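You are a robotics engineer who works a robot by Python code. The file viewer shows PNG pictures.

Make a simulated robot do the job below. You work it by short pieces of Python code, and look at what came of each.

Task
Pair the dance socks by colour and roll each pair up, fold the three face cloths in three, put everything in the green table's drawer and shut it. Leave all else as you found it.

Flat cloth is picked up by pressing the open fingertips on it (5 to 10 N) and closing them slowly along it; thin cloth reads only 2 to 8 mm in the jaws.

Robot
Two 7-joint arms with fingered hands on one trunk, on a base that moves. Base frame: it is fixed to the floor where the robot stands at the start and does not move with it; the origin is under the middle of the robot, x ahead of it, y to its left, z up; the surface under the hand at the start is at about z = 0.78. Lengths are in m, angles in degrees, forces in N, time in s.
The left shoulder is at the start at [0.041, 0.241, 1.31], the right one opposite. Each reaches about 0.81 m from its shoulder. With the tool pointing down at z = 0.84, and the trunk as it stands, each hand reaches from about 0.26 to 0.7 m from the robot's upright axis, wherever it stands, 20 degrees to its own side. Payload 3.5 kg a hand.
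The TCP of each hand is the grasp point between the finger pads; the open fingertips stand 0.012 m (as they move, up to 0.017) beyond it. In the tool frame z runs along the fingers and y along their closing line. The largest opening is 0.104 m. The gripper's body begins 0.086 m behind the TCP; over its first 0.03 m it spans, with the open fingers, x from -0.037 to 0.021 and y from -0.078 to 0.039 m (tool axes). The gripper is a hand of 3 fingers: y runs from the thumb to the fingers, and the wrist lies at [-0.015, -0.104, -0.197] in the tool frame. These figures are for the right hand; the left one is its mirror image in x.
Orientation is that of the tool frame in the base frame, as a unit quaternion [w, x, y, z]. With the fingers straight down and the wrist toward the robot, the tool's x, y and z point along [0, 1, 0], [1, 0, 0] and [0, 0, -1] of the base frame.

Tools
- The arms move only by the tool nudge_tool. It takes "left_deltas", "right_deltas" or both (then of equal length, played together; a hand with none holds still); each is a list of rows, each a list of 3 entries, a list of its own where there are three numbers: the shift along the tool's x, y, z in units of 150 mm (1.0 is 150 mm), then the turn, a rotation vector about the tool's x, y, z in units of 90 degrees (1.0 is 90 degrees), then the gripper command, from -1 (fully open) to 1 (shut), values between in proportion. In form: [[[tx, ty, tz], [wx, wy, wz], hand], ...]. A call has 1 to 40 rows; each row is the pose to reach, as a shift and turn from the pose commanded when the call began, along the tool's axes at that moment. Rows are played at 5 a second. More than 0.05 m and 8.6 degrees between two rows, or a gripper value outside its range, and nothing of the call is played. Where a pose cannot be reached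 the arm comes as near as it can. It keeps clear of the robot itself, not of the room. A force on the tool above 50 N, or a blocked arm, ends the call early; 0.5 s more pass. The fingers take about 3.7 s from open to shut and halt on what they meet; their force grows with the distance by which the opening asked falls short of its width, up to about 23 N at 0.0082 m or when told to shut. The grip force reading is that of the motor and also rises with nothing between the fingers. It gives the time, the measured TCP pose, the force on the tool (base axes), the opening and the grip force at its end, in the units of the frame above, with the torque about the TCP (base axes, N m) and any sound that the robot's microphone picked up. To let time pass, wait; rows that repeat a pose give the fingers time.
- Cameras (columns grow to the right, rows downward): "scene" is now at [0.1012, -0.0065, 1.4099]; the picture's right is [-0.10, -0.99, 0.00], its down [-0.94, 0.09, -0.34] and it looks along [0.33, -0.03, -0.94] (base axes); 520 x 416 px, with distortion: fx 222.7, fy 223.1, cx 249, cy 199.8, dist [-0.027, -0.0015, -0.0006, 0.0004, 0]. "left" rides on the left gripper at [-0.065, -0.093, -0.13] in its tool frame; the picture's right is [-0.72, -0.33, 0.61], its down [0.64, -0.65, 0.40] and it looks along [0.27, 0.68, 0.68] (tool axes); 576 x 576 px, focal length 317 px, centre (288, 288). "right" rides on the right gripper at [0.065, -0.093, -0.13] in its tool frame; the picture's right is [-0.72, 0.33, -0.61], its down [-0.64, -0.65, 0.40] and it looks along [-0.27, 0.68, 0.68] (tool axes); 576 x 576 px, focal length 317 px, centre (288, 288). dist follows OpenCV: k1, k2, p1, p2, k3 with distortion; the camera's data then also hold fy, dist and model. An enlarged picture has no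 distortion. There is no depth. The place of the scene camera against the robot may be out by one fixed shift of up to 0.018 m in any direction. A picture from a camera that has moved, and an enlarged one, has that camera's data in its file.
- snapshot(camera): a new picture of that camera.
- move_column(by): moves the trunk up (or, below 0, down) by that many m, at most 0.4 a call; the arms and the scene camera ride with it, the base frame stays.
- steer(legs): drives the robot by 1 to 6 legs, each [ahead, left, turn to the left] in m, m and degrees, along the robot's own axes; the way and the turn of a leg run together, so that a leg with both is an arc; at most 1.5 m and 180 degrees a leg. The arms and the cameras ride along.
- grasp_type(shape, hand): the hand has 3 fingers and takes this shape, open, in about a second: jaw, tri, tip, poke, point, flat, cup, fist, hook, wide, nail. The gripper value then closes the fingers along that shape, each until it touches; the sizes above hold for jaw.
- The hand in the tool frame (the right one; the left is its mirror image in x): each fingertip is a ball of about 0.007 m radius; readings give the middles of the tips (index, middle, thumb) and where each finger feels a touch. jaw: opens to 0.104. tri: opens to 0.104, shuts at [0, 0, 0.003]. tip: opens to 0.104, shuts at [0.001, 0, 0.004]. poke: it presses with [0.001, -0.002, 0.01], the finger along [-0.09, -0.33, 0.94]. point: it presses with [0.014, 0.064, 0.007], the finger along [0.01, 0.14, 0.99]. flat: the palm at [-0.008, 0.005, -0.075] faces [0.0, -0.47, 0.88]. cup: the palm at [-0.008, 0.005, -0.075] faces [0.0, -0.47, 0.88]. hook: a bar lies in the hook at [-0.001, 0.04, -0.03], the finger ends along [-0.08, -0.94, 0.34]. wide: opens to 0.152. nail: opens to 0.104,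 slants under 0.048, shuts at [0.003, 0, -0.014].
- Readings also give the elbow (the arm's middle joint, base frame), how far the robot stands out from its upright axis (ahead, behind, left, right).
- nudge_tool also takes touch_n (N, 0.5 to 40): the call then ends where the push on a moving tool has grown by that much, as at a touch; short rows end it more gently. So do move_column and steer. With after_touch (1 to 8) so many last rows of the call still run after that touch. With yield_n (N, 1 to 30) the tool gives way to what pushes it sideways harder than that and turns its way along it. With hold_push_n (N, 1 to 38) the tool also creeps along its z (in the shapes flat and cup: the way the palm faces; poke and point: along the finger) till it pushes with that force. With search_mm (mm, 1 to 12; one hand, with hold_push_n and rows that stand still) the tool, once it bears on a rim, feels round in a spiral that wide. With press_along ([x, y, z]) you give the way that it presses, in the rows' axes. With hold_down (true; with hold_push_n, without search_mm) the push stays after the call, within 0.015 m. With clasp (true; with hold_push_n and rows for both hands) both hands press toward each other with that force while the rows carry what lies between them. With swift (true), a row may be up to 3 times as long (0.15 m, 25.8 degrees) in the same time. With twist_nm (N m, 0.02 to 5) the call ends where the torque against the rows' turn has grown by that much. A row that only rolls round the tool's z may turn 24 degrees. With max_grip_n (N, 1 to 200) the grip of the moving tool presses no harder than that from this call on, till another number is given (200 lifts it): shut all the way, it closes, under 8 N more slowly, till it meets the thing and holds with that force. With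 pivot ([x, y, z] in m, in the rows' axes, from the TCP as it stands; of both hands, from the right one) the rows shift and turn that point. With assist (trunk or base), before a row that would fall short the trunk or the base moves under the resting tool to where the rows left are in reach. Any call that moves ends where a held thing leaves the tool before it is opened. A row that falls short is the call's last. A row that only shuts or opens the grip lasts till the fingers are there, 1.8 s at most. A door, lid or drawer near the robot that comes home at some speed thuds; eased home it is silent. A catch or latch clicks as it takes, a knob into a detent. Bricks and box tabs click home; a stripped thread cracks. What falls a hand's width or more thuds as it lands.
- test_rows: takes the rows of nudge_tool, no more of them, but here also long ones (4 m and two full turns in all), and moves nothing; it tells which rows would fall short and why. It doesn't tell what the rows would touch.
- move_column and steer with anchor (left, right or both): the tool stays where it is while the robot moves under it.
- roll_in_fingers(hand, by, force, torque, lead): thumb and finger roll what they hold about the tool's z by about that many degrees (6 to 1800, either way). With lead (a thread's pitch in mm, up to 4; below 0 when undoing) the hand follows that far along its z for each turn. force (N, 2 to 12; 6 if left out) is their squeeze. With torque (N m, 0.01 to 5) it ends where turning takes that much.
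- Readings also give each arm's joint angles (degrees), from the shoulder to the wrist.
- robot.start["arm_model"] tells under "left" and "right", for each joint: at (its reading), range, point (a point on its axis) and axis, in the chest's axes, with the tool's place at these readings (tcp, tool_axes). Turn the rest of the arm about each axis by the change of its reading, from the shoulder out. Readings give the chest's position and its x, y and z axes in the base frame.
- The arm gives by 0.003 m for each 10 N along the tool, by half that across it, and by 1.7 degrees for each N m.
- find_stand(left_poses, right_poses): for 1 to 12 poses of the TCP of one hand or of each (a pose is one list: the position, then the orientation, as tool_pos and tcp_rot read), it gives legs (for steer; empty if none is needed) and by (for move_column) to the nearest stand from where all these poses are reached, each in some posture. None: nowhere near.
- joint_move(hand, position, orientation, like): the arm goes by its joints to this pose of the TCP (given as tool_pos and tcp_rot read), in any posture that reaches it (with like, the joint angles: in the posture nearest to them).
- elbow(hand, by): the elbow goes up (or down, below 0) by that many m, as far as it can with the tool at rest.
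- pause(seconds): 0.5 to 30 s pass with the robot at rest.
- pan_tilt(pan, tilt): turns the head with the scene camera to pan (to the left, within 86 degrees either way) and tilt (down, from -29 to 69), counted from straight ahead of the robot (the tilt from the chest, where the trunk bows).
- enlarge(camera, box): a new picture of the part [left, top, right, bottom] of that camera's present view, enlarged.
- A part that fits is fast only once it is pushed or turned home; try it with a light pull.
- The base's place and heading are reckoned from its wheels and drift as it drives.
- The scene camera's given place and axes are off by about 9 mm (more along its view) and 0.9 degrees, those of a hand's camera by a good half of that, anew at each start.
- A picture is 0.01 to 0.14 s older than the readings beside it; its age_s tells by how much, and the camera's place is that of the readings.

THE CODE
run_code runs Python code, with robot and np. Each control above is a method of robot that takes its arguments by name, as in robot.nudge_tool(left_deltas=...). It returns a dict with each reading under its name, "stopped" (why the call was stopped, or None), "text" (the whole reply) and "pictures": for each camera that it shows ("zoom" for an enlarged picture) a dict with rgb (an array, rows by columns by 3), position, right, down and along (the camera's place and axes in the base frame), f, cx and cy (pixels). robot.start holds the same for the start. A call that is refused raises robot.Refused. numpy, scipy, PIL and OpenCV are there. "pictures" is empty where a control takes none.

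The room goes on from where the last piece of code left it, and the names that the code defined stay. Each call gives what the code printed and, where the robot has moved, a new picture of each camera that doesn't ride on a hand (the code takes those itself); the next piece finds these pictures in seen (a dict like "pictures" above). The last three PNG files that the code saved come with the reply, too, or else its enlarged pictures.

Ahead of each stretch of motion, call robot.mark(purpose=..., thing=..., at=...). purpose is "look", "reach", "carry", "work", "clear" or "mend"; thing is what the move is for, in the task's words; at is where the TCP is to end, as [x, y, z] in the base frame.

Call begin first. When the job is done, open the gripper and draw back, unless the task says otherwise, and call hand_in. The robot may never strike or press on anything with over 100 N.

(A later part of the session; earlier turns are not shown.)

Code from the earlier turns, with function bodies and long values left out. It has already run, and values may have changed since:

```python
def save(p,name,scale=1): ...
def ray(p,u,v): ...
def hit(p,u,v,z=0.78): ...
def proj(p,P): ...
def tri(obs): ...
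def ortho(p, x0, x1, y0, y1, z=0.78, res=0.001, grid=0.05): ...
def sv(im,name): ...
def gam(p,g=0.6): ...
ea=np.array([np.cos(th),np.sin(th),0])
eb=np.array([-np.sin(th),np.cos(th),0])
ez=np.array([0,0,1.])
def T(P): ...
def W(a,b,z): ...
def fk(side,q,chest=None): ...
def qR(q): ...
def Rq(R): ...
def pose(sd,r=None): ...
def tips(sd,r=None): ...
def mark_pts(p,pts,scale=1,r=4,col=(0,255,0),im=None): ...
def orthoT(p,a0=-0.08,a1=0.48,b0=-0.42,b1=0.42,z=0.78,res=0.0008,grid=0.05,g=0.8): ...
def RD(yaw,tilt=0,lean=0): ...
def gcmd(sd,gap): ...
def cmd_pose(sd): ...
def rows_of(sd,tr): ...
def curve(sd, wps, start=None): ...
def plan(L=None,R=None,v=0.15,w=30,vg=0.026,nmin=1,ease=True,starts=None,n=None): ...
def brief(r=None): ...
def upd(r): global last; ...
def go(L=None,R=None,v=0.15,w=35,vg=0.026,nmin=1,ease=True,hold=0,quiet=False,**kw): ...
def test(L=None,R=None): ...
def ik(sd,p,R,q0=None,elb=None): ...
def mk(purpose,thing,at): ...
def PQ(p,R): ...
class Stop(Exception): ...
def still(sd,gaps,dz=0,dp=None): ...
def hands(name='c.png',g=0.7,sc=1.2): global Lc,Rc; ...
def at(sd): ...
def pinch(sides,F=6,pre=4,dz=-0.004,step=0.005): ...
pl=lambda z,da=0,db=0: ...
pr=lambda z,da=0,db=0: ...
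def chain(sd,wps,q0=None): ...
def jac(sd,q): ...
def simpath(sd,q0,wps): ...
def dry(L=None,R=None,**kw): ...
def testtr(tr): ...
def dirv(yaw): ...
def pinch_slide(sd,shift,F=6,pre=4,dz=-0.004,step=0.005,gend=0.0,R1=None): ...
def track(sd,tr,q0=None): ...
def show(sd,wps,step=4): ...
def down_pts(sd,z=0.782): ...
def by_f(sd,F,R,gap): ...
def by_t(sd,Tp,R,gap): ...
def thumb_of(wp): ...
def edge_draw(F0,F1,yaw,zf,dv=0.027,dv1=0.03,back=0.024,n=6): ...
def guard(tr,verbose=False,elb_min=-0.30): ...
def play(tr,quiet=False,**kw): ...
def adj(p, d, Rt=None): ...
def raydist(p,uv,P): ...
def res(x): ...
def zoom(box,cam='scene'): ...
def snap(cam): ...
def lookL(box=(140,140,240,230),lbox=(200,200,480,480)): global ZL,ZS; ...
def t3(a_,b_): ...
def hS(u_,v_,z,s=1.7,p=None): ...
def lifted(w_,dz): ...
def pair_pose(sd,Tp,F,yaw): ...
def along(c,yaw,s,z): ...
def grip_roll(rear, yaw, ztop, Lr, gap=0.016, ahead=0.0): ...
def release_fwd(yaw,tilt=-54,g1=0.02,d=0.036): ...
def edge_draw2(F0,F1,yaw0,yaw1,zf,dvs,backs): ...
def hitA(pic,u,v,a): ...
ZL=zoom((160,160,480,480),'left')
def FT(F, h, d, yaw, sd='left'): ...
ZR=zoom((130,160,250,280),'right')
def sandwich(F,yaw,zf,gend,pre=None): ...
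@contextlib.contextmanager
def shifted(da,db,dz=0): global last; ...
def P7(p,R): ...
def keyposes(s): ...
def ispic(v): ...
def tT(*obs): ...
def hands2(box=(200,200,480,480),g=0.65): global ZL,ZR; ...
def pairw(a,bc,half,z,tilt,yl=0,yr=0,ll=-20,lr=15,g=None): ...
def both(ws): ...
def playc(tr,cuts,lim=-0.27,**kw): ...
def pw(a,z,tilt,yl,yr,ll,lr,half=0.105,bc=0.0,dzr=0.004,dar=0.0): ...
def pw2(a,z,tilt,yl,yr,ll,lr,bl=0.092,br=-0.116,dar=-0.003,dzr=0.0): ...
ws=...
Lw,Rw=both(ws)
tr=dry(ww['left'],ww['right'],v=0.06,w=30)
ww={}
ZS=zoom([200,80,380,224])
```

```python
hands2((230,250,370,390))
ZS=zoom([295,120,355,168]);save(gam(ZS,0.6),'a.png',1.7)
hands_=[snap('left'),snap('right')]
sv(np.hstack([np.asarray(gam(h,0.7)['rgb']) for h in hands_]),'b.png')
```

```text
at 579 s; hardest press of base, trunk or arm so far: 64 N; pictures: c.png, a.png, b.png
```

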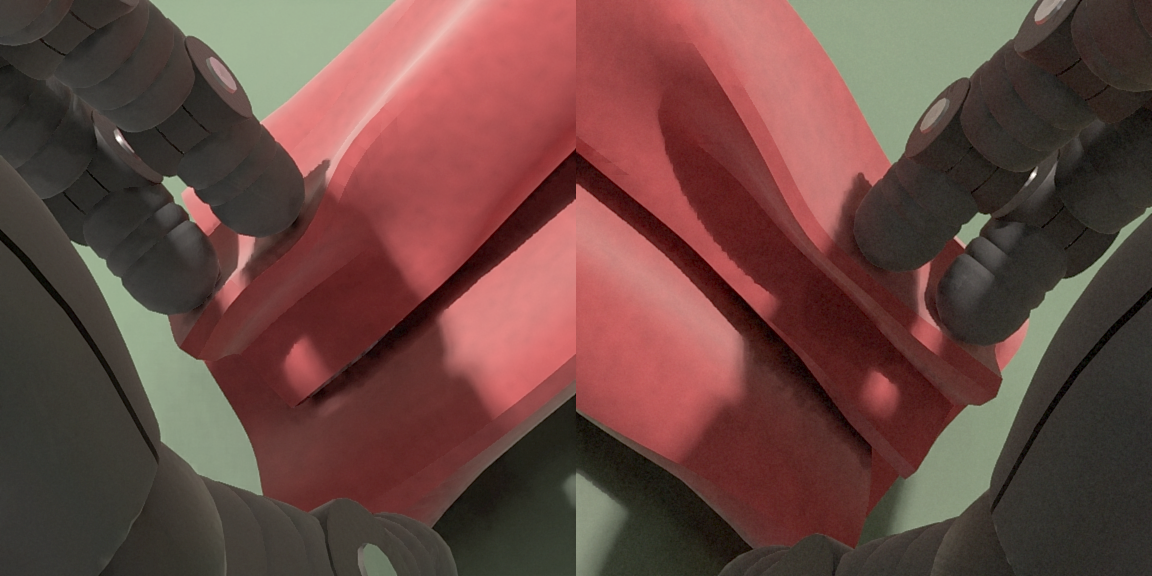

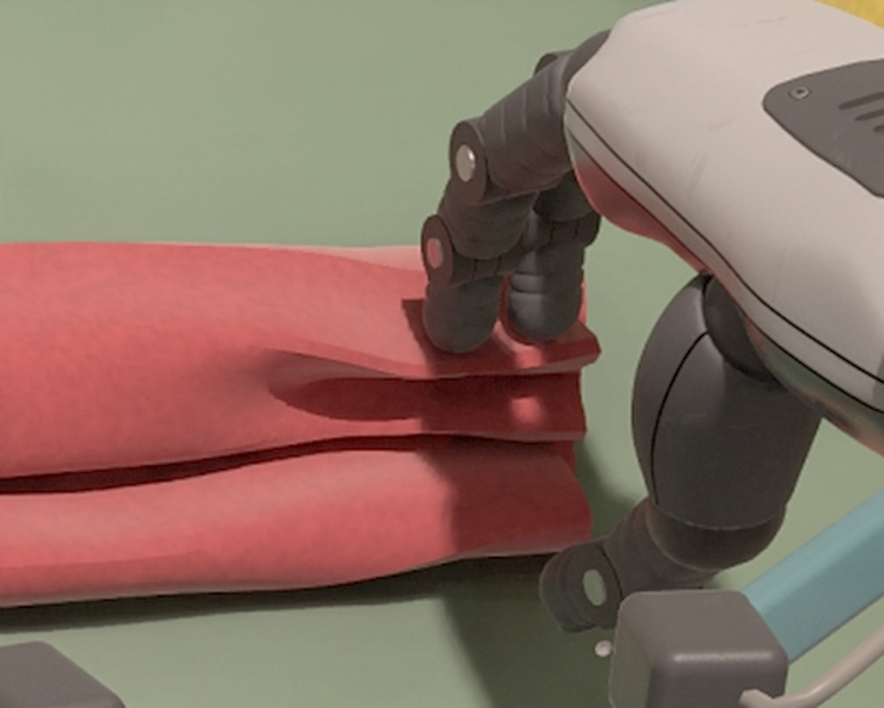

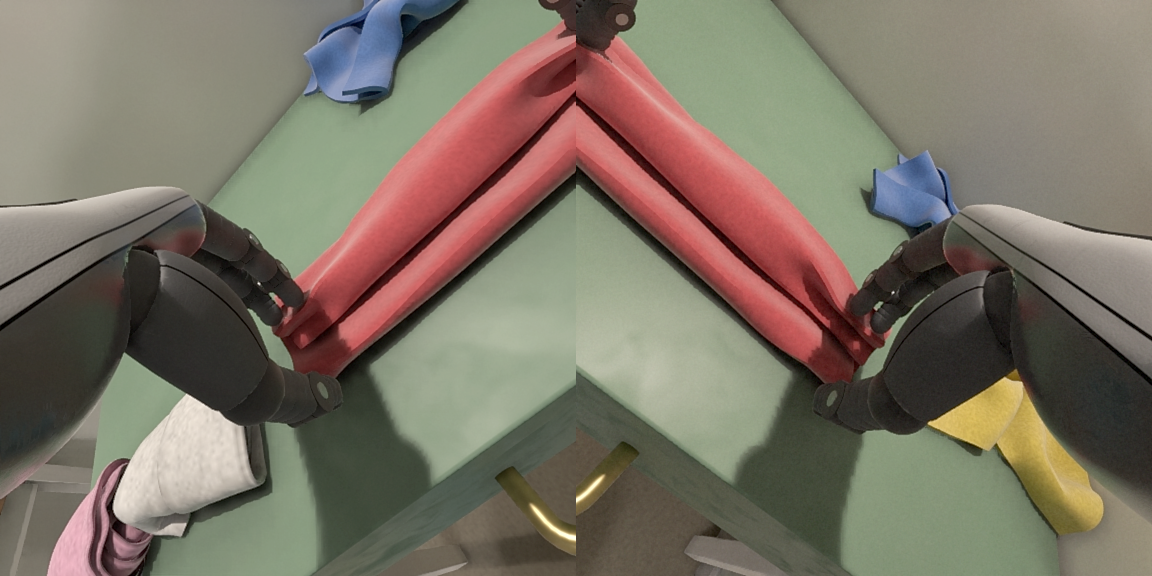

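```python
ww={}
for sd,s,b in (('left',1,0.096),('right',-1,-0.119)):
    y=-s*5
    ww[sd]=[by_f(sd,W(0.103,b,0.8135),RD(y,4),0.044),by_f(sd,W(0.085,b,0.8105),RD(y,5),0.038),by_f(sd,W(0.062,b,0.8075),RD(y,6),0.030)]
tr=dry(ww['left'],ww['right'],v=0.04);testtr(tr)
mk('work','red face cloth',W(0.04,0.095,0.81))
play(tr)
hands2((170,170,530,530))
ZS=zoom([200,80,380,224]);save(gam(ZS,0.7),'a.png',1.7)
```

```text
left n 7 elbow b 0.39..0.40 zmin 1.03 wrist amax -0.04 bmin 0.12 zmin 0.99 cam zmin 0.928 err 0.000 qmin [ 50   5 -95  89   1 -85  87] qmax [ 53   6 -91  95   7 -81  91]
right n 7 elbow b -0.21..-0.21 zmin 0.97 wrist amax -0.04 bmin -0.14 zmin 0.99 cam zmin 0.928 err 0.000 qmin [-12  25  -6 114  14 -62  12] qmax [ -2  25  -4 120  16 -56  13]
every row is in reach
t 580.5 stopped: None
  l T [0.0391 0.0962 0.809 ] yaw -5 zt [ 0.1  -0.01 -1.  ] F [-0.1, 0.8, 0.8] gap 0.0279 gf 0.0 elb [-0.09  0.4   1.04] q [51, 6, -95, 95, 2, -85, 91]
  r T [ 0.0395 -0.1175  0.809 ] yaw 5 zt [ 0.11  0.01 -0.99] F [0.4, 0.4, -0.7] gap 0.0298 gf 0.0 elb [-0.36 -0.21  0.98] q [-12, 25, -4, 120, 13, -56, 13]
   > left joints allow a turn about the tool's z of: [90.0, -50.0]
   > right joints allow a turn about the tool's z of: [40.0, -260.0]
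   > hardest press of base, trunk or arm so far: 64 N
   > stops so far: 2
at 580 s; hardest press of base, trunk or arm so far: 64 N; pictures: scene, c.png, a.png
```

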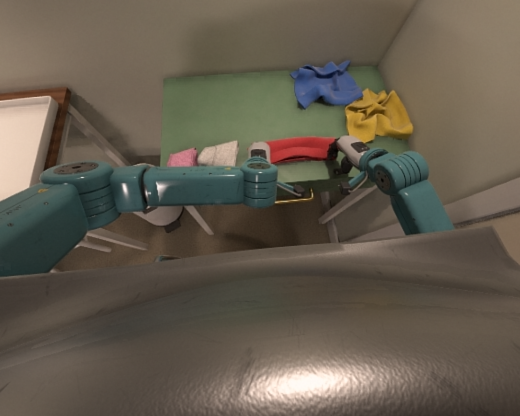

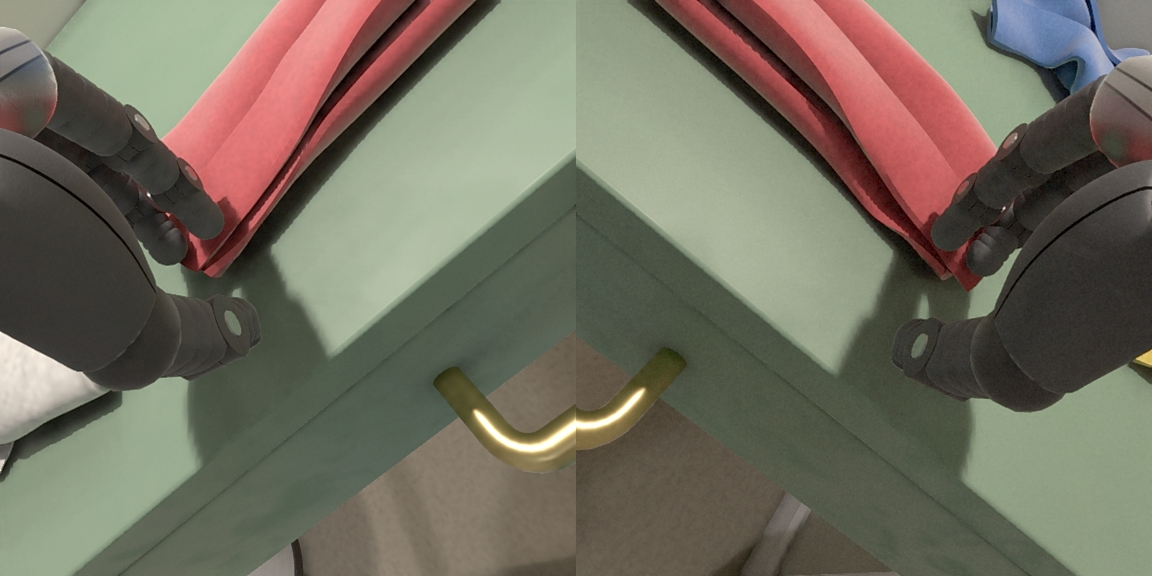

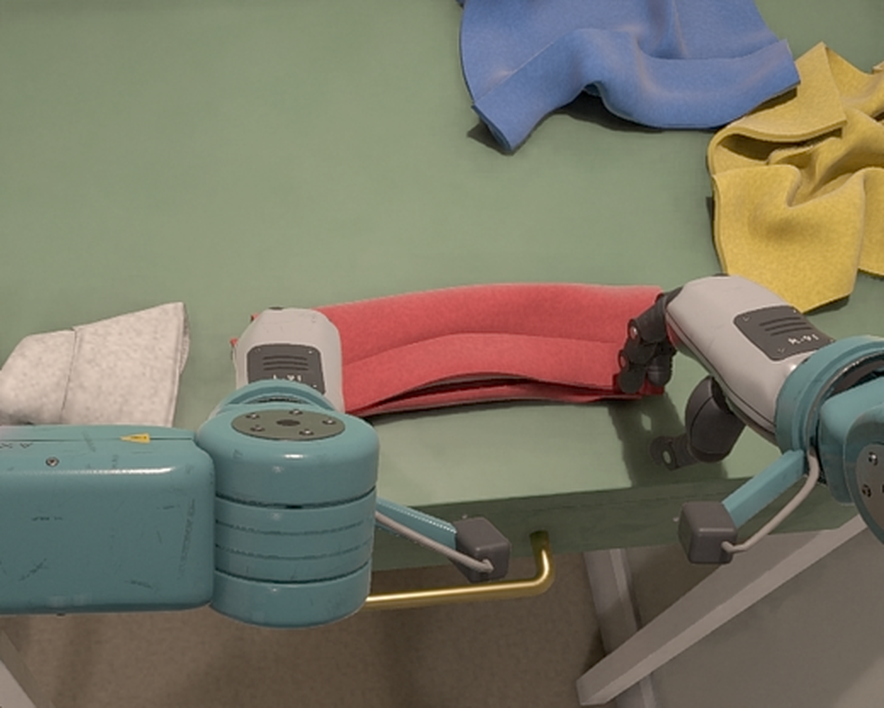

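```python
ww={}
for sd,s,b in (('left',1,0.096),('right',-1,-0.119)):
    y=-s*5
    ww[sd]=[by_f(sd,W(0.052,b,0.809),RD(y,6),0.028),by_f(sd,W(0.046,b,0.825),RD(y,8),0.026),by_f(sd,W(0.05,b+s*0.003,0.845),RD(y,10),0.026)]
mk('clear','red face cloth',W(0.03,0.098,0.846))
go(ww['left'],ww['right'],v=0.05)
hands2((130,130,530,530))
ZS=zoom([230,105,360,209]);save(gam(ZS,0.7),'a.png',1.7)
```

```text
t 582.1 stopped: None
  l T [0.0297 0.0991 0.8449] yaw -5 zt [ 0.17 -0.02 -0.99] F [0.4, 0.8, 0.5] gap 0.0269 gf 0.1 elb [-0.09  0.41  1.04] q [52, 7, -96, 103, -1, -93, 92]
  r T [ 0.0294 -0.1217  0.8449] yaw 5 zt [ 0.17  0.01 -0.99] F [0.2, 0.9, -0.6] gap 0.0258 gf 0.0 elb [-0.37 -0.22  0.99] q [-16, 26, -1, 128, 14, -57, 14]
   > left joints allow a turn about the tool's z of: [100.0, -40.0]
   > right joints allow a turn about the tool's z of: [40.0, -280.0]
   > hardest press of base, trunk or arm so far: 64 N
   > stops so far: 2
at 582 s; hardest press of base, trunk or arm so far: 64 N; pictures: scene, c.png, a.png
```

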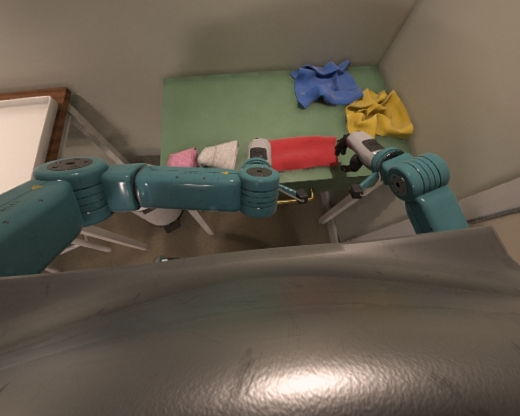

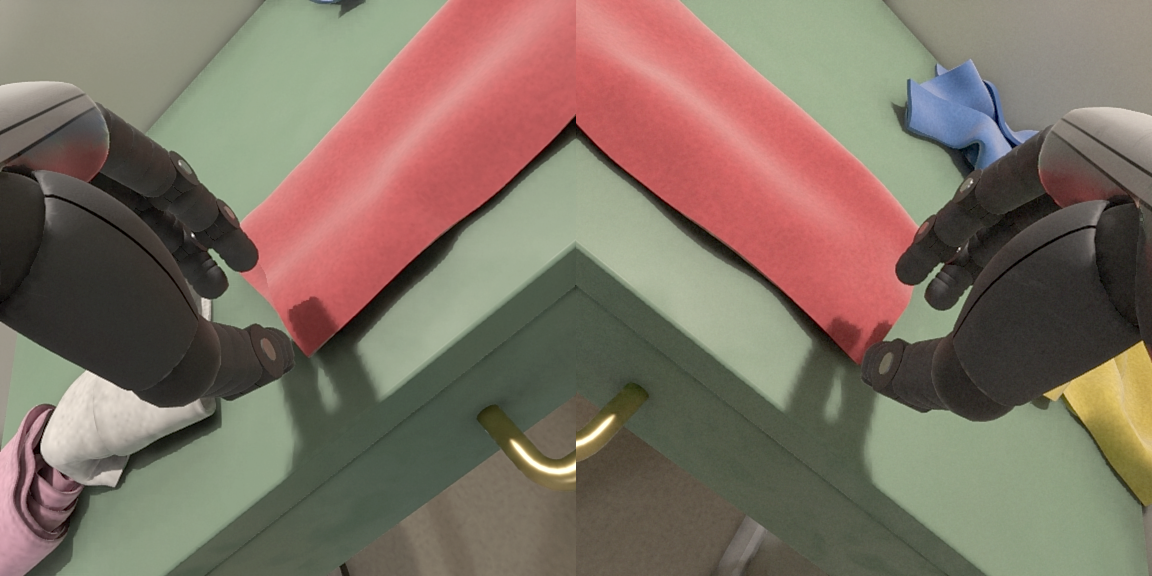

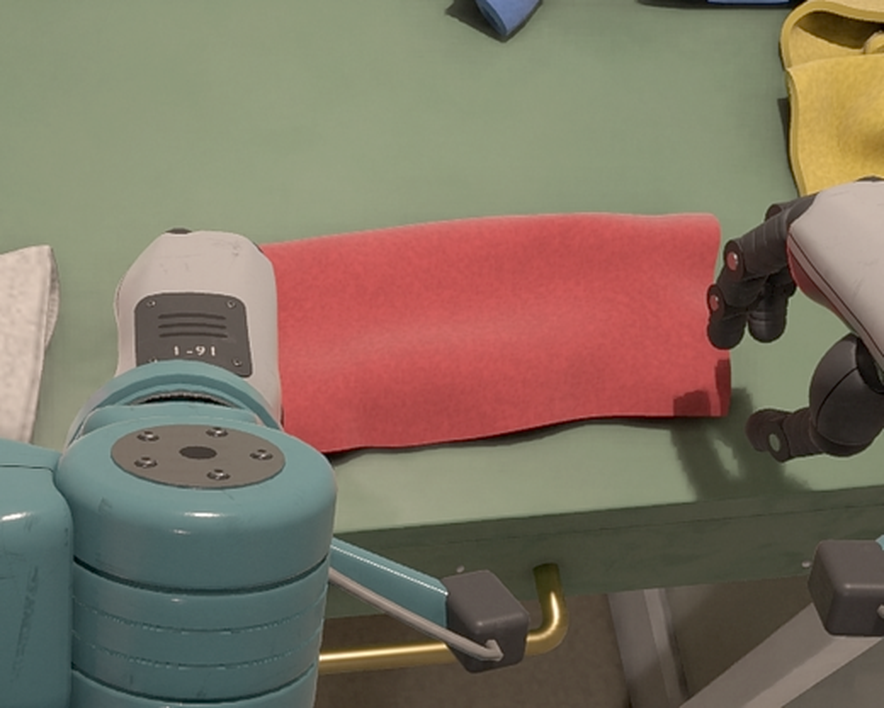

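```python
sv(orthoT(ZS,a0=-0.02,a1=0.2,b0=-0.18,b1=0.16,z=0.793,res=0.0004),'a.png')
PL=snap('left');PR=snap('right')
sv(np.vstack([orthoT(PL,a0=-0.02,a1=0.2,b0=-0.18,b1=0.16,z=0.793,res=0.0005),orthoT(PR,a0=-0.02,a1=0.2,b0=-0.18,b1=0.16,z=0.793,res=0.0005)]),'b.png')
tT((ZL,312,355),(ZR,577-576,130)) if False else None
print(T(hit(ZL,312,355,0.785)),T(hit(ZR,860-576,366,0.785)),hS(727,414,0.785))
tT((ZR,860-576,366),(ZS,727/1.7,414/1.7))
```

```text
[0.03521334 0.10540111 0.785     ] [ 0.04098754 -0.13327417  0.785     ] [ 0.0396 -0.1267  0.785 ]
[ 0.0452 -0.1337  0.7769] [0.0028 0.0028]
at 582 s; hardest press of base, trunk or arm so far: 64 N; pictures: a.png, b.png
```

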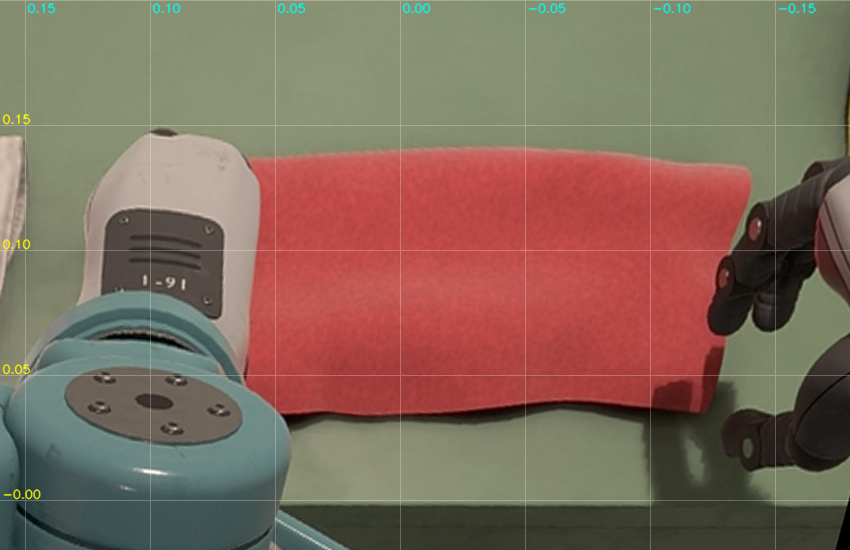

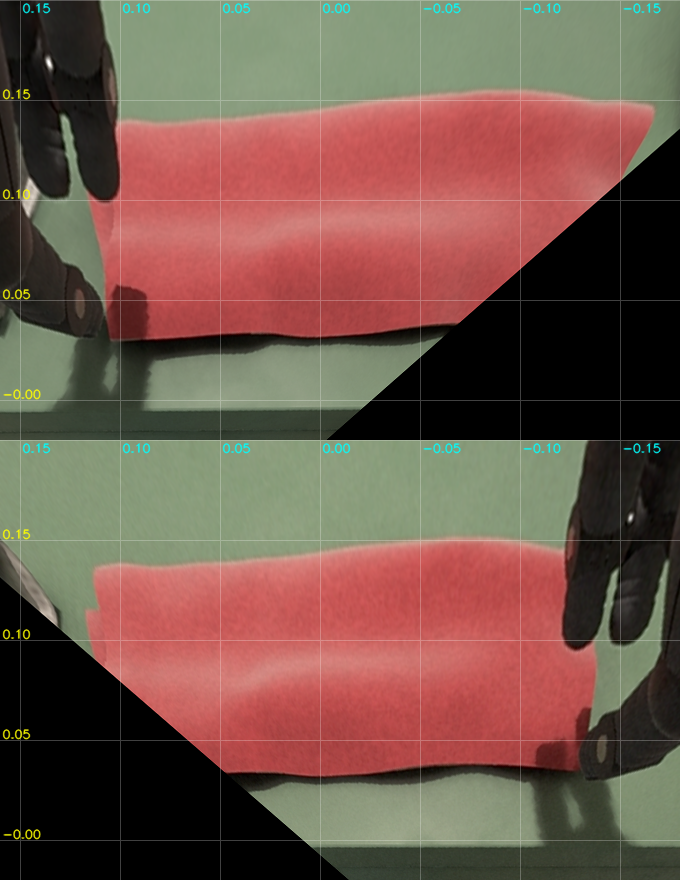

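```python
ww={}
for sd,s,b in (('left',1,0.064),('right',-1,-0.084)):
    y=-s*20
    ww[sd]=[by_f(sd,W(0.095,b+s*0.012,0.835),RD(y*0.7,4),0.016),by_f(sd,W(0.118,b,0.815),RD(y,0),0.012),by_f(sd,W(0.121,b,0.8045),RD(y,0),0.012),by_f(sd,W(0.138,b,0.8035),RD(y,0),0.012),by_f(sd,W(0.139,b,0.822),RD(y,0),0.012)]
tr=dry(ww['left'],ww['right'],v=[0.09,0.07,0.035,0.03,0.05]);testtr(tr)
mk('work','red face cloth',W(0.125,0.068,0.806))
play(tr)
hands2((130,130,576,576))
ZS=zoom([230,105,360,209]);sv(orthoT(ZS,a0=-0.02,a1=0.2,b0=-0.18,b1=0.16,z=0.793,res=0.0004),'a.png')
```

```text
left n 13 elbow b 0.37..0.40 zmin 1.04 wrist amax 0.03 bmin 0.12 zmin 1.00 cam zmin 0.937 err 0.000 qmin [ 53   1 -95  73   1 -90  68] qmax [ 61   7 -90 102  23 -61  90]
right n 13 elbow b -0.23..-0.22 zmin 0.98 wrist amax 0.03 bmin -0.15 zmin 1.00 cam zmin 0.937 err 0.000 qmin [-14  27 -16 100  15 -65  -1] qmax [ 14  29  -2 126  30 -58  13]
every row is in reach
t 585.1 stopped: None
  l T [0.1258 0.0667 0.8266] yaw -20 zt [ 0. -0. -1.] F [0.1, 0.2, 1.2] gap 0.0115 gf 0.1 elb [-0.05  0.38  1.08] q [62, 2, -91, 76, 22, -63, 68]
  r T [ 0.1253 -0.0858  0.8261] yaw 20 zt [ 0.  0. -1.] F [-0.1, -0.2, -0.6] gap 0.0115 gf 0.0 elb [-0.23 -0.22  0.99] q [14, 28, -16, 103, 30, -65, 1]
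   > left joints allow a turn about the tool's z of: [50.0, -60.0]
   > right joints allow a turn about the tool's z of: [90.0, -170.0]
   > hardest press of base, trunk or arm so far: 64 N
   > stops so far: 2
at 585 s; hardest press of base, trunk or arm so far: 64 N; pictures: scene, c.png, a.png
```

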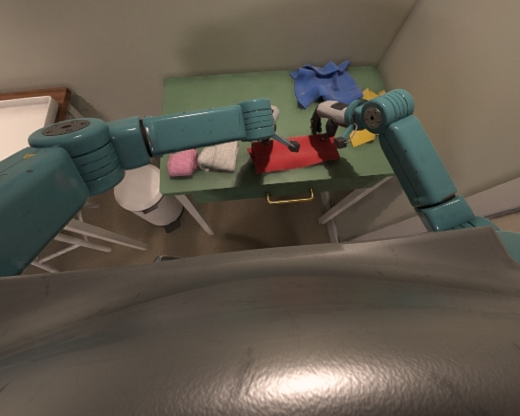

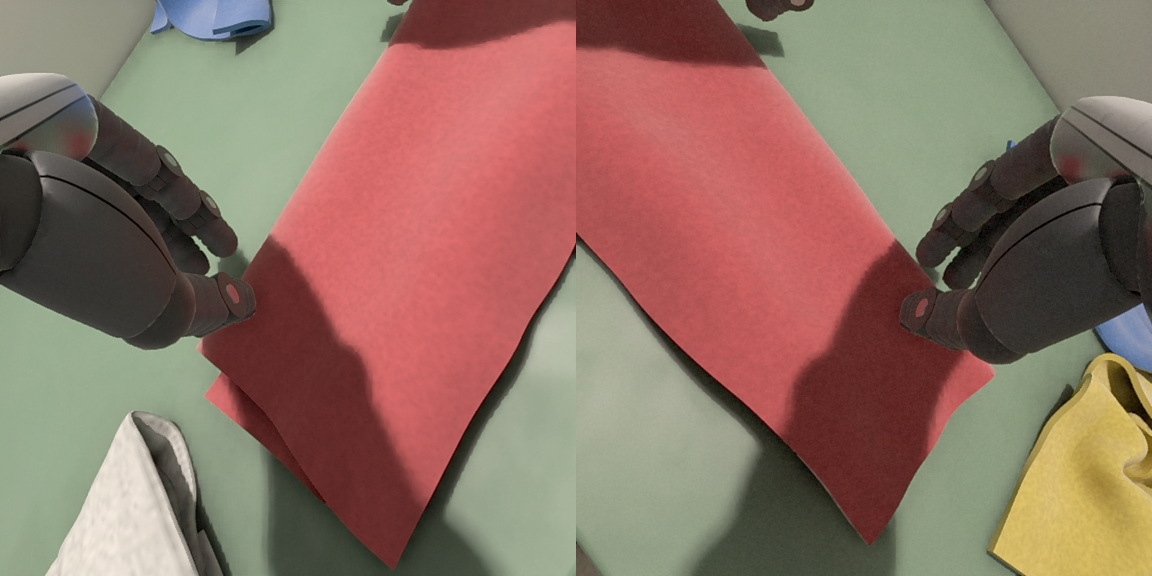

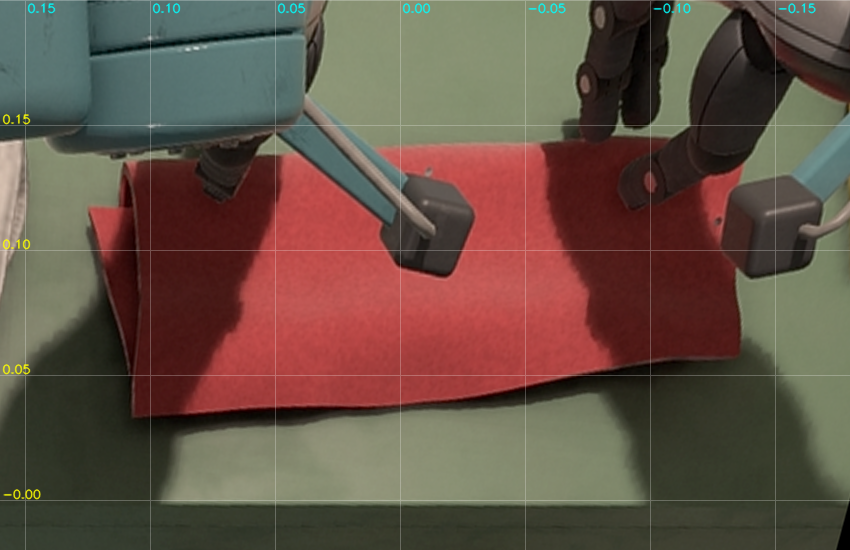

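```python
b=0.074;y=-20
Lw=[by_f('left',W(0.119,b,0.813),RD(y,-6),0.012),by_f('left',W(0.119,b,0.8005),RD(y,-6),0.012),by_f('left',W(0.136,b,0.7998),RD(y,-6),0.012),by_f('left',W(0.137,b,0.818),RD(y,-3),0.014)]
tr=dry(Lw,None,v=[0.06,0.035,0.03,0.05])
play(tr)
hands2((130,130,576,576))
ZS=zoom([230,105,360,209]);sv(orthoT(ZS,a0=-0.02,a1=0.2,b0=-0.18,b1=0.16,z=0.793,res=0.0004),'a.png')
```

```text
left n 10 elbow b 0.37..0.38 zmin 1.08 wrist amax 0.05 bmin 0.12 zmin 1.01 cam zmin 0.944 err 0.000 qmin [ 61   0 -91  70  24 -66  63] qmax [ 62   2 -90  78  30 -62  68]
t 587.6 stopped: None
  l T [0.1233 0.077  0.822 ] yaw -20 zt [-0.05  0.02 -1.  ] F [-0.3, 0.3, 0.9] gap 0.0143 gf 0.0 elb [-0.05  0.38  1.08] q [61, 2, -89, 75, 26, -64, 65]
  r T [ 0.1253 -0.0857  0.8261] yaw 20 zt [ 0.  0. -1.] F [-0.2, -0.1, -0.7] gap 0.0115 gf 0.1 elb [-0.23 -0.22  0.99] q [14, 28, -16, 103, 30, -65, 1]
   > left joints allow a turn about the tool's z of: [80.0, -60.0]
   > hardest press of base, trunk or arm so far: 64 N
   > stops so far: 2
at 588 s; hardest press of base, trunk or arm so far: 64 N; pictures: scene, c.png, a.png
```

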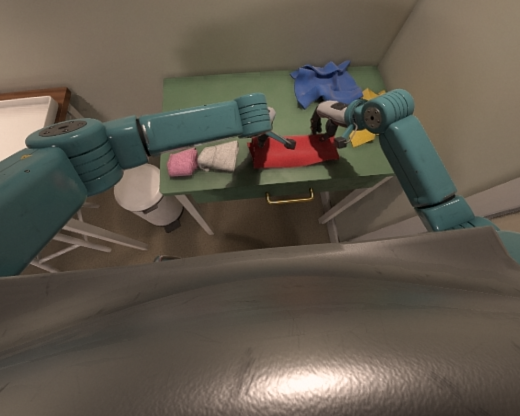

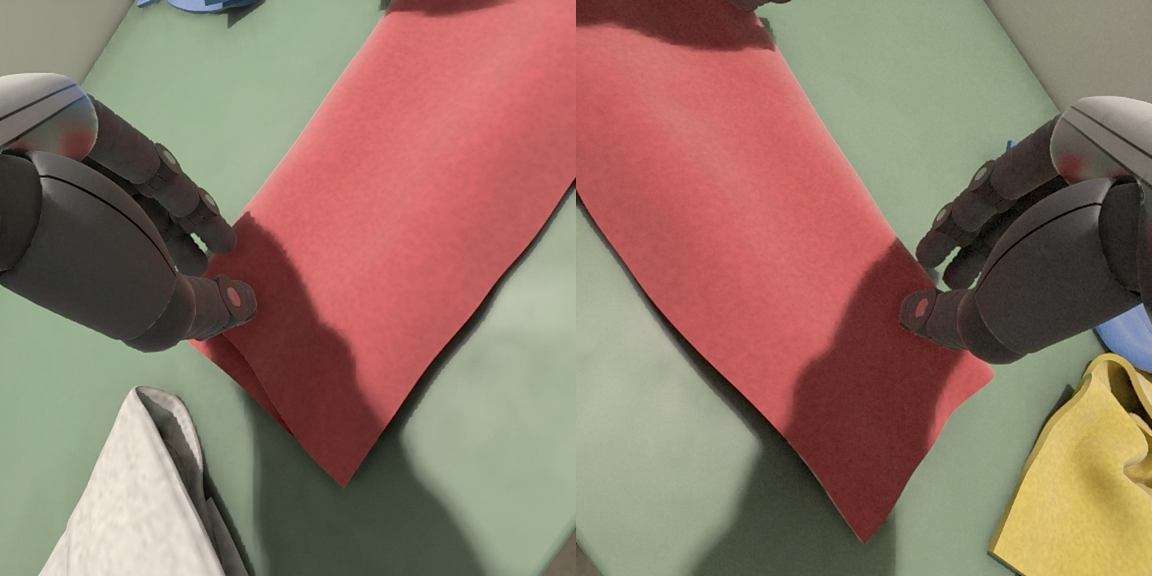

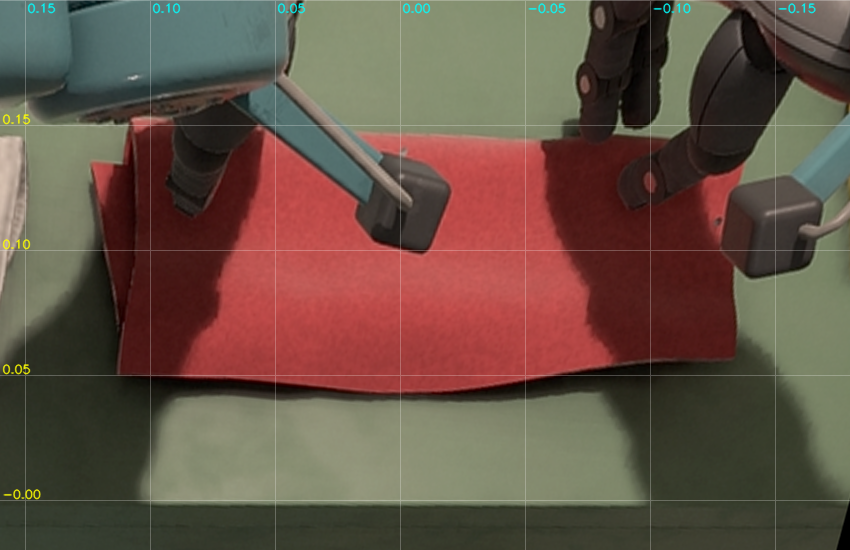

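```python
def strip_w(c,rot,z,half=0.07,yl=-20,yr=20,gap=0.028,tilt=1.5):
    # c: centre (a,b); rot: yaw of the strip (neg = left end forward)
    ax=dirv(90+rot)
    return (W(c[0],c[1],z)+half*ax,RD(yl+rot,tilt),gap),(W(c[0],c[1],z)-half*ax,RD(yr+rot,tilt),gap)
c0=(0.100,-0.005)
Lw,Rw=both([strip_w(c0,0,0.815),strip_w(c0,0,0.802)])
tr0=dry(Lw,Rw,v=[0.07,0.04])
st={'left':Lw[-1],'right':Rw[-1]}
L2,R2=both([strip_w((0.165,0.0),-17,0.802),strip_w((0.205,0.11),-11,0.802),strip_w((0.220,0.245),0,0.802)])
tr1=plan(L2,R2,v=0.10,w=25,starts=st)
tra={sd:tr0[sd]+tr1[sd] for sd in tr0};guard(tra,True);testtr(tra)
```

```text
left n 6 elbow b 0.38..0.38 zmin 1.06 wrist amax 0.03 bmin 0.12 zmin 1.00 cam zmin 0.930 err 0.000 qmin [ 57   2 -92  77  16 -66  66] qmax [ 61   3 -89  80  25 -64  72]
right n 6 elbow b -0.22..-0.22 zmin 0.98 wrist amax 0.03 bmin -0.13 zmin 1.00 cam zmin 0.930 err 0.000 qmin [  8  28 -16 104  26 -65   1] qmax [ 13  29 -16 108  29 -60   3]
left n 25 elbow b 0.35..0.53 zmin 1.06 wrist amax 0.13 bmin 0.12 zmin 1.00 cam zmin 0.930 err 0.000 qmin [ 57  -3 -93  51  16 -66  36] qmax [ 66  32 -89  80  45 -36  72]
right n 25 elbow b -0.22..-0.02 zmin 0.97 wrist amax 0.12 bmin -0.13 zmin 1.00 cam zmin 0.930 err 0.000 qmin [  8 -10 -31  58   0 -65   1] qmax [ 39  29 -15 108  29 -54  16]
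every row is in reach
at 588 s; hardest press of base, trunk or arm so far: 64 N; pictures: scene
```

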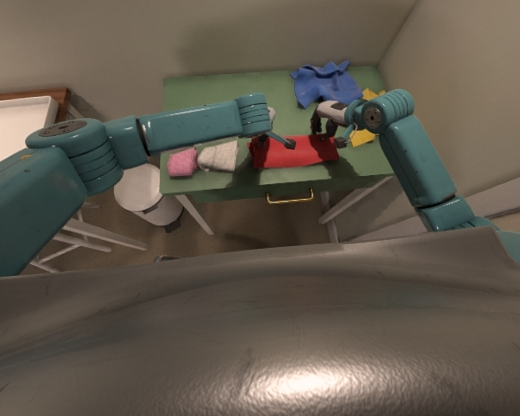

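```python
mk('reach','red face cloth',W(0.1,0.065,0.8))
play(tr0,quiet=True)
mk('carry','red face cloth',W(0.22,0.315,0.798))
tr={sd:[(st[sd][0]-0.003*ez,st[sd][1],st[sd][2])]*3+[(p-0.003*ez,R,g) for p,R,g in tr1[sd]] for sd in tr1}
play(tr,hold_push_n=4)
ZS=zoom([150,60,330,204]);save(gam(ZS,0.7),'a.png',1.7)
hands()
```

```text
t 594.0 stopped: None
  l T [0.2201 0.3139 0.7999] yaw -20 zt [ 0.03 -0.01 -1.  ] F [-0.2, -1.2, 4.9] gap 0.0271 gf 0.1 elb [-0.08  0.53  1.1 ] q [60, 32, -84, 74, 38, -38, 42]
  r T [0.2205 0.175  0.8003] yaw 20 zt [ 0.03  0.01 -1.  ] F [-0.1, -0.9, 4.2] gap 0.0191 gf 1.2 elb [-0.12 -0.02  1.02] q [39, -10, -30, 57, 0, -53, 14]
   > left joints allow a turn about the tool's z of: [10.0, -100.0]
   > right joints allow a turn about the tool's z of: [10.0, -50.0]
   > hardest press of base, trunk or arm so far: 64 N
   > stops so far: 2
at 594 s; hardest press of base, trunk or arm so far: 64 N; pictures: scene, a.png, c.png
```

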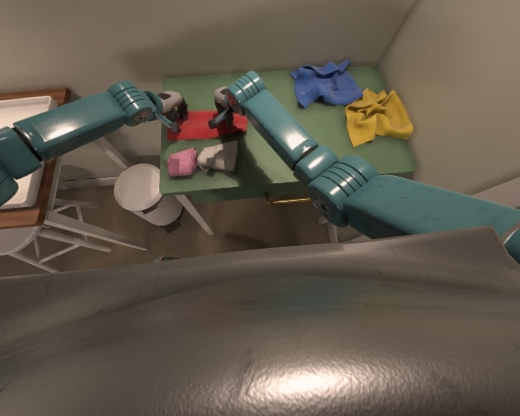

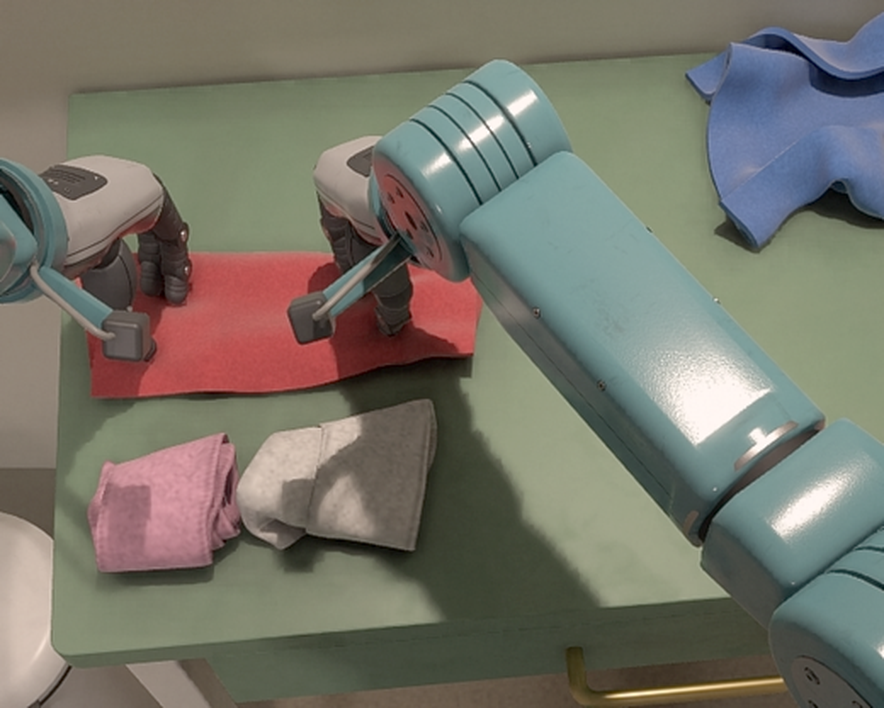

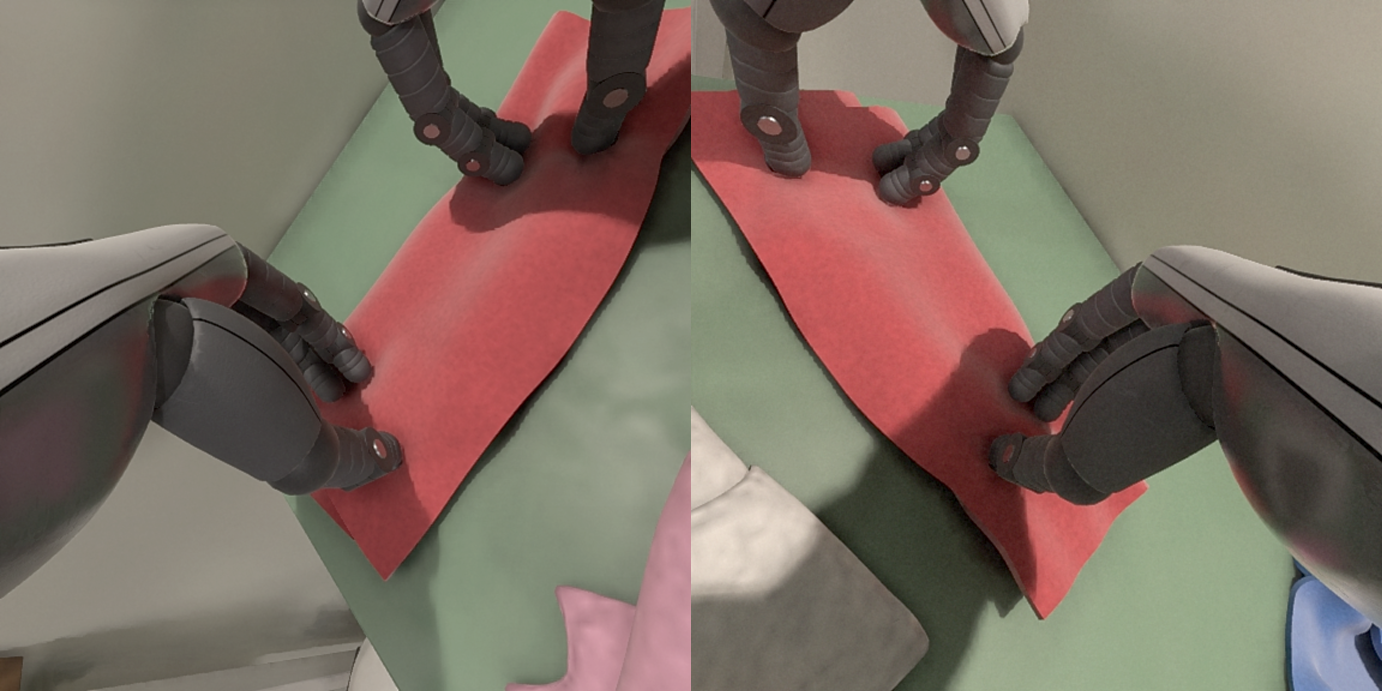

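```python
ZY=zoom([335,80,425,152]);save(gam(ZY,0.8),'a.png',2.0)
sv(orthoT(ZY,a0=0.06,a1=0.34,b0=-0.42,b1=-0.14,z=0.788,res=0.0003,g=0.8),'b.png')
ZB=zoom([282,52,372,124]);save(gam(ZB,0.6),'c.png',2.0)
```

```text
at 594 s; hardest press of base, trunk or arm so far: 64 N; pictures: a.png, b.png, c.png
```

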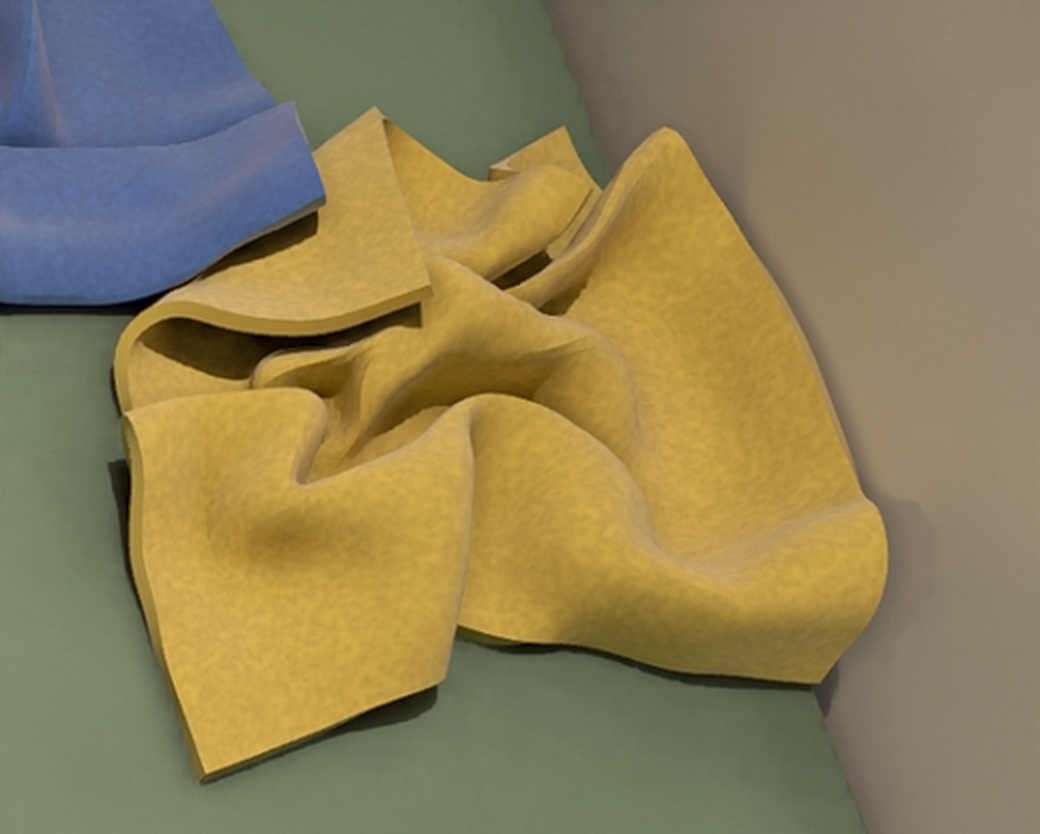

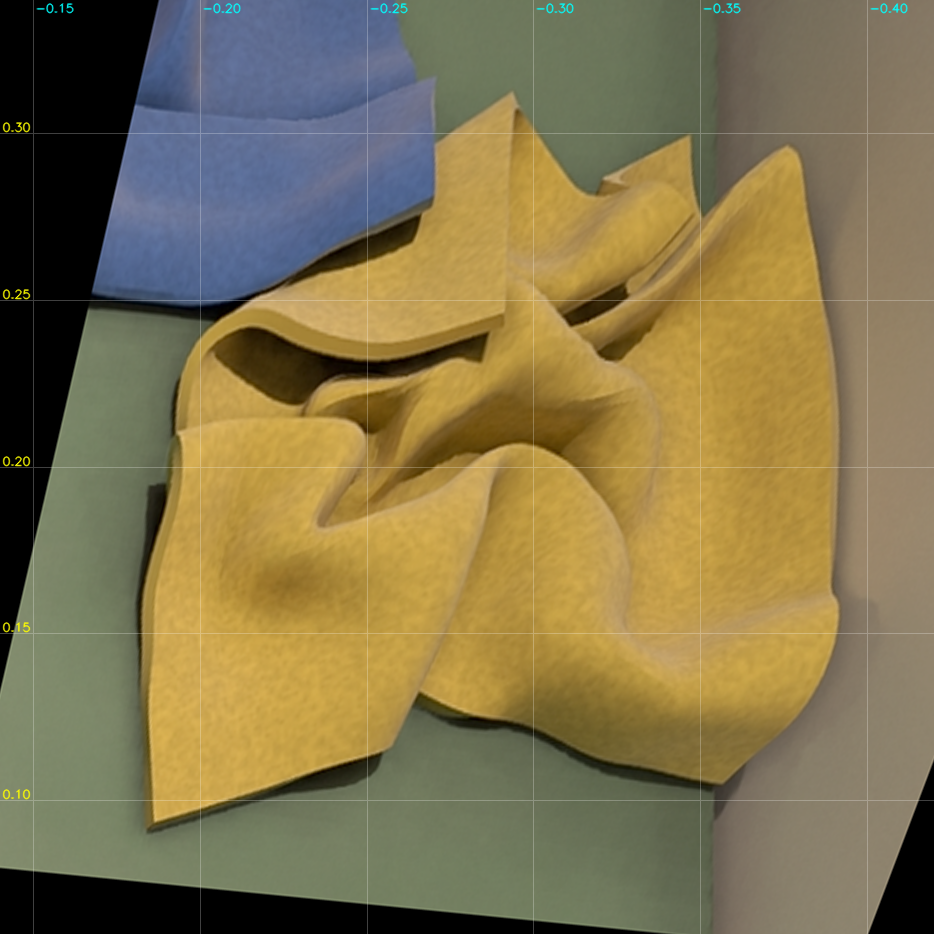

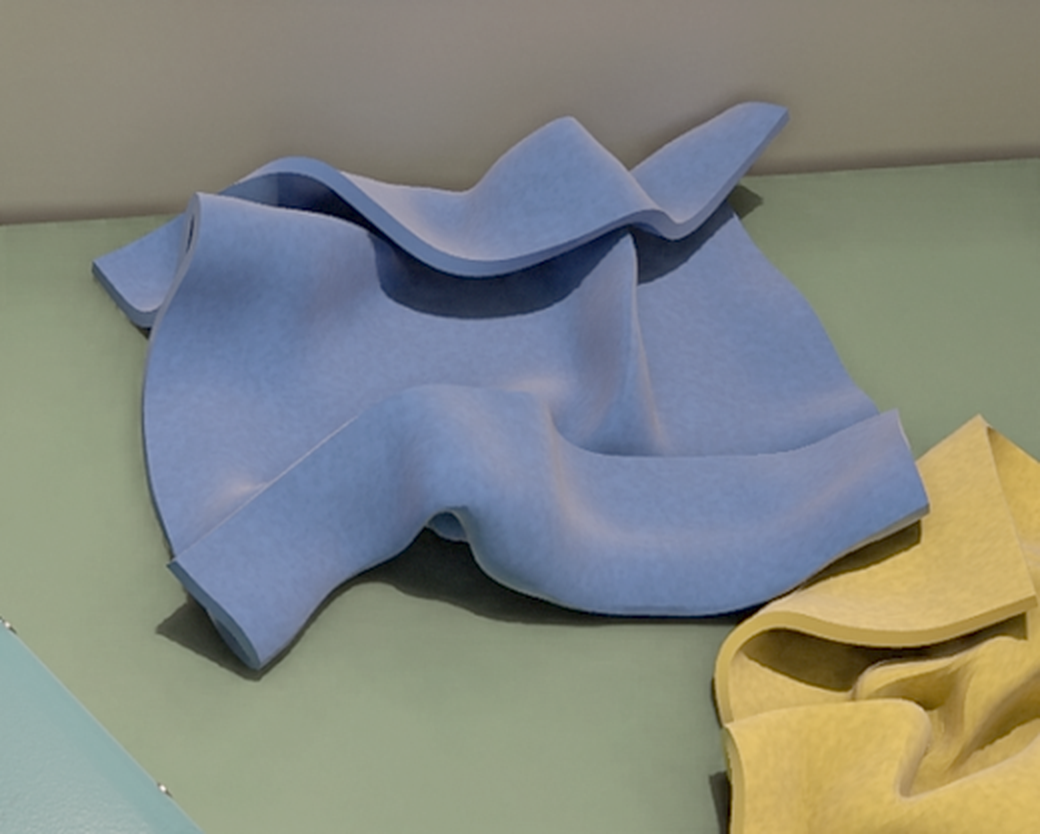

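```python
pl,Rl_=pose('left');pr,Rr_=pose('right')
Lw=[(pl+0.03*ez,None,0.028),(W(0.18,0.28,0.875),RD(-24,12),0.036),(W(0.13,0.225,0.89),RD(-28,22),0.046),(W(0.11,0.20,0.885),RD(-30,28),0.055)]
Rw=[(pr+0.03*ez,None,0.028),(W(0.17,0.02,0.875),RD(5,5),0.02),(W(0.122,-0.17,0.85),RD(-18,8),0.014),(W(0.118,-0.208,0.812),RD(-25,8),0.012)]
tr=dry(Lw,Rw,v=[0.08,0.17,0.17,0.10],w=35)
o=track('right',tr['right']);print(np.array([np.r_[x[1],x[0]] for x in o])[::2].round(2))
testtr(tr)
```

```text
left n 17 elbow b 0.53..0.57 zmin 1.04 wrist amax 0.12 bmin 0.31 zmin 1.00 cam zmin 0.933 err 0.000 qmin [ 40  32 -84  76 -13 -47  42] qmax [ 63  41 -75 114  39 -38  67]
right n 17 elbow b -0.17..-0.02 zmin 0.96 wrist amax 0.12 bmin -0.17 zmin 0.99 cam zmin 0.928 err 0.000 qmin [  3 -10 -30  59  -5 -76  13] qmax [ 39  17   2 113   1 -55  30]
[[-1.2000e-01 -2.0000e-02  1.0200e+00  3.8740e+01 -9.8800e+00 -3.0100e+01
   5.8880e+01  3.8000e-01 -5.4630e+01  1.3590e+01]
 [-1.2000e-01 -2.0000e-02  1.0200e+00  3.8240e+01 -9.4400e+00 -2.9780e+01
   6.5580e+01 -4.6000e-01 -6.0610e+01  1.4620e+01]
 [-1.5000e-01 -5.0000e-02  9.9000e-01  3.1520e+01 -3.9300e+00 -2.7620e+01
   8.2880e+01 -2.5400e+00 -6.9140e+01  1.7130e+01]
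 [-1.8000e-01 -1.0000e-01  9.7000e-01  2.3720e+01  4.1300e+00 -2.2500e+01
   9.9370e+01 -1.0500e+00 -7.4900e+01  1.7460e+01]
 [-2.1000e-01 -1.3000e-01  9.6000e-01  1.7160e+01  9.6300e+00 -1.6610e+01
   1.0776e+02 -8.8000e-01 -7.5730e+01  1.9550e+01]
 [-2.5000e-01 -1.6000e-01  9.6000e-01  1.0480e+01  1.4520e+01 -9.2000e+00
   1.1238e+02  3.0000e-02 -7.3790e+01  2.1920e+01]
 [-2.7000e-01 -1.7000e-01  9.6000e-01  5.4500e+00  1.7050e+01 -2.5000e+00
   1.1283e+02 -2.5000e-01 -7.0350e+01  2.4860e+01]
 [-2.8000e-01 -1.7000e-01  9.6000e-01  3.3900e+00  1.7070e+01  1.1000e+00
   1.0956e+02 -2.2600e+00 -6.6580e+01  2.7750e+01]
 [-2.8000e-01 -1.7000e-01  9.6000e-01  2.8900e+00  1.5950e+01  2.3800e+00
   1.0496e+02 -4.9700e+00 -6.2650e+01  3.0220e+01]]
every row is in reach
at 594 s; hardest press of base, trunk or arm so far: 64 N; pictures: scene
```

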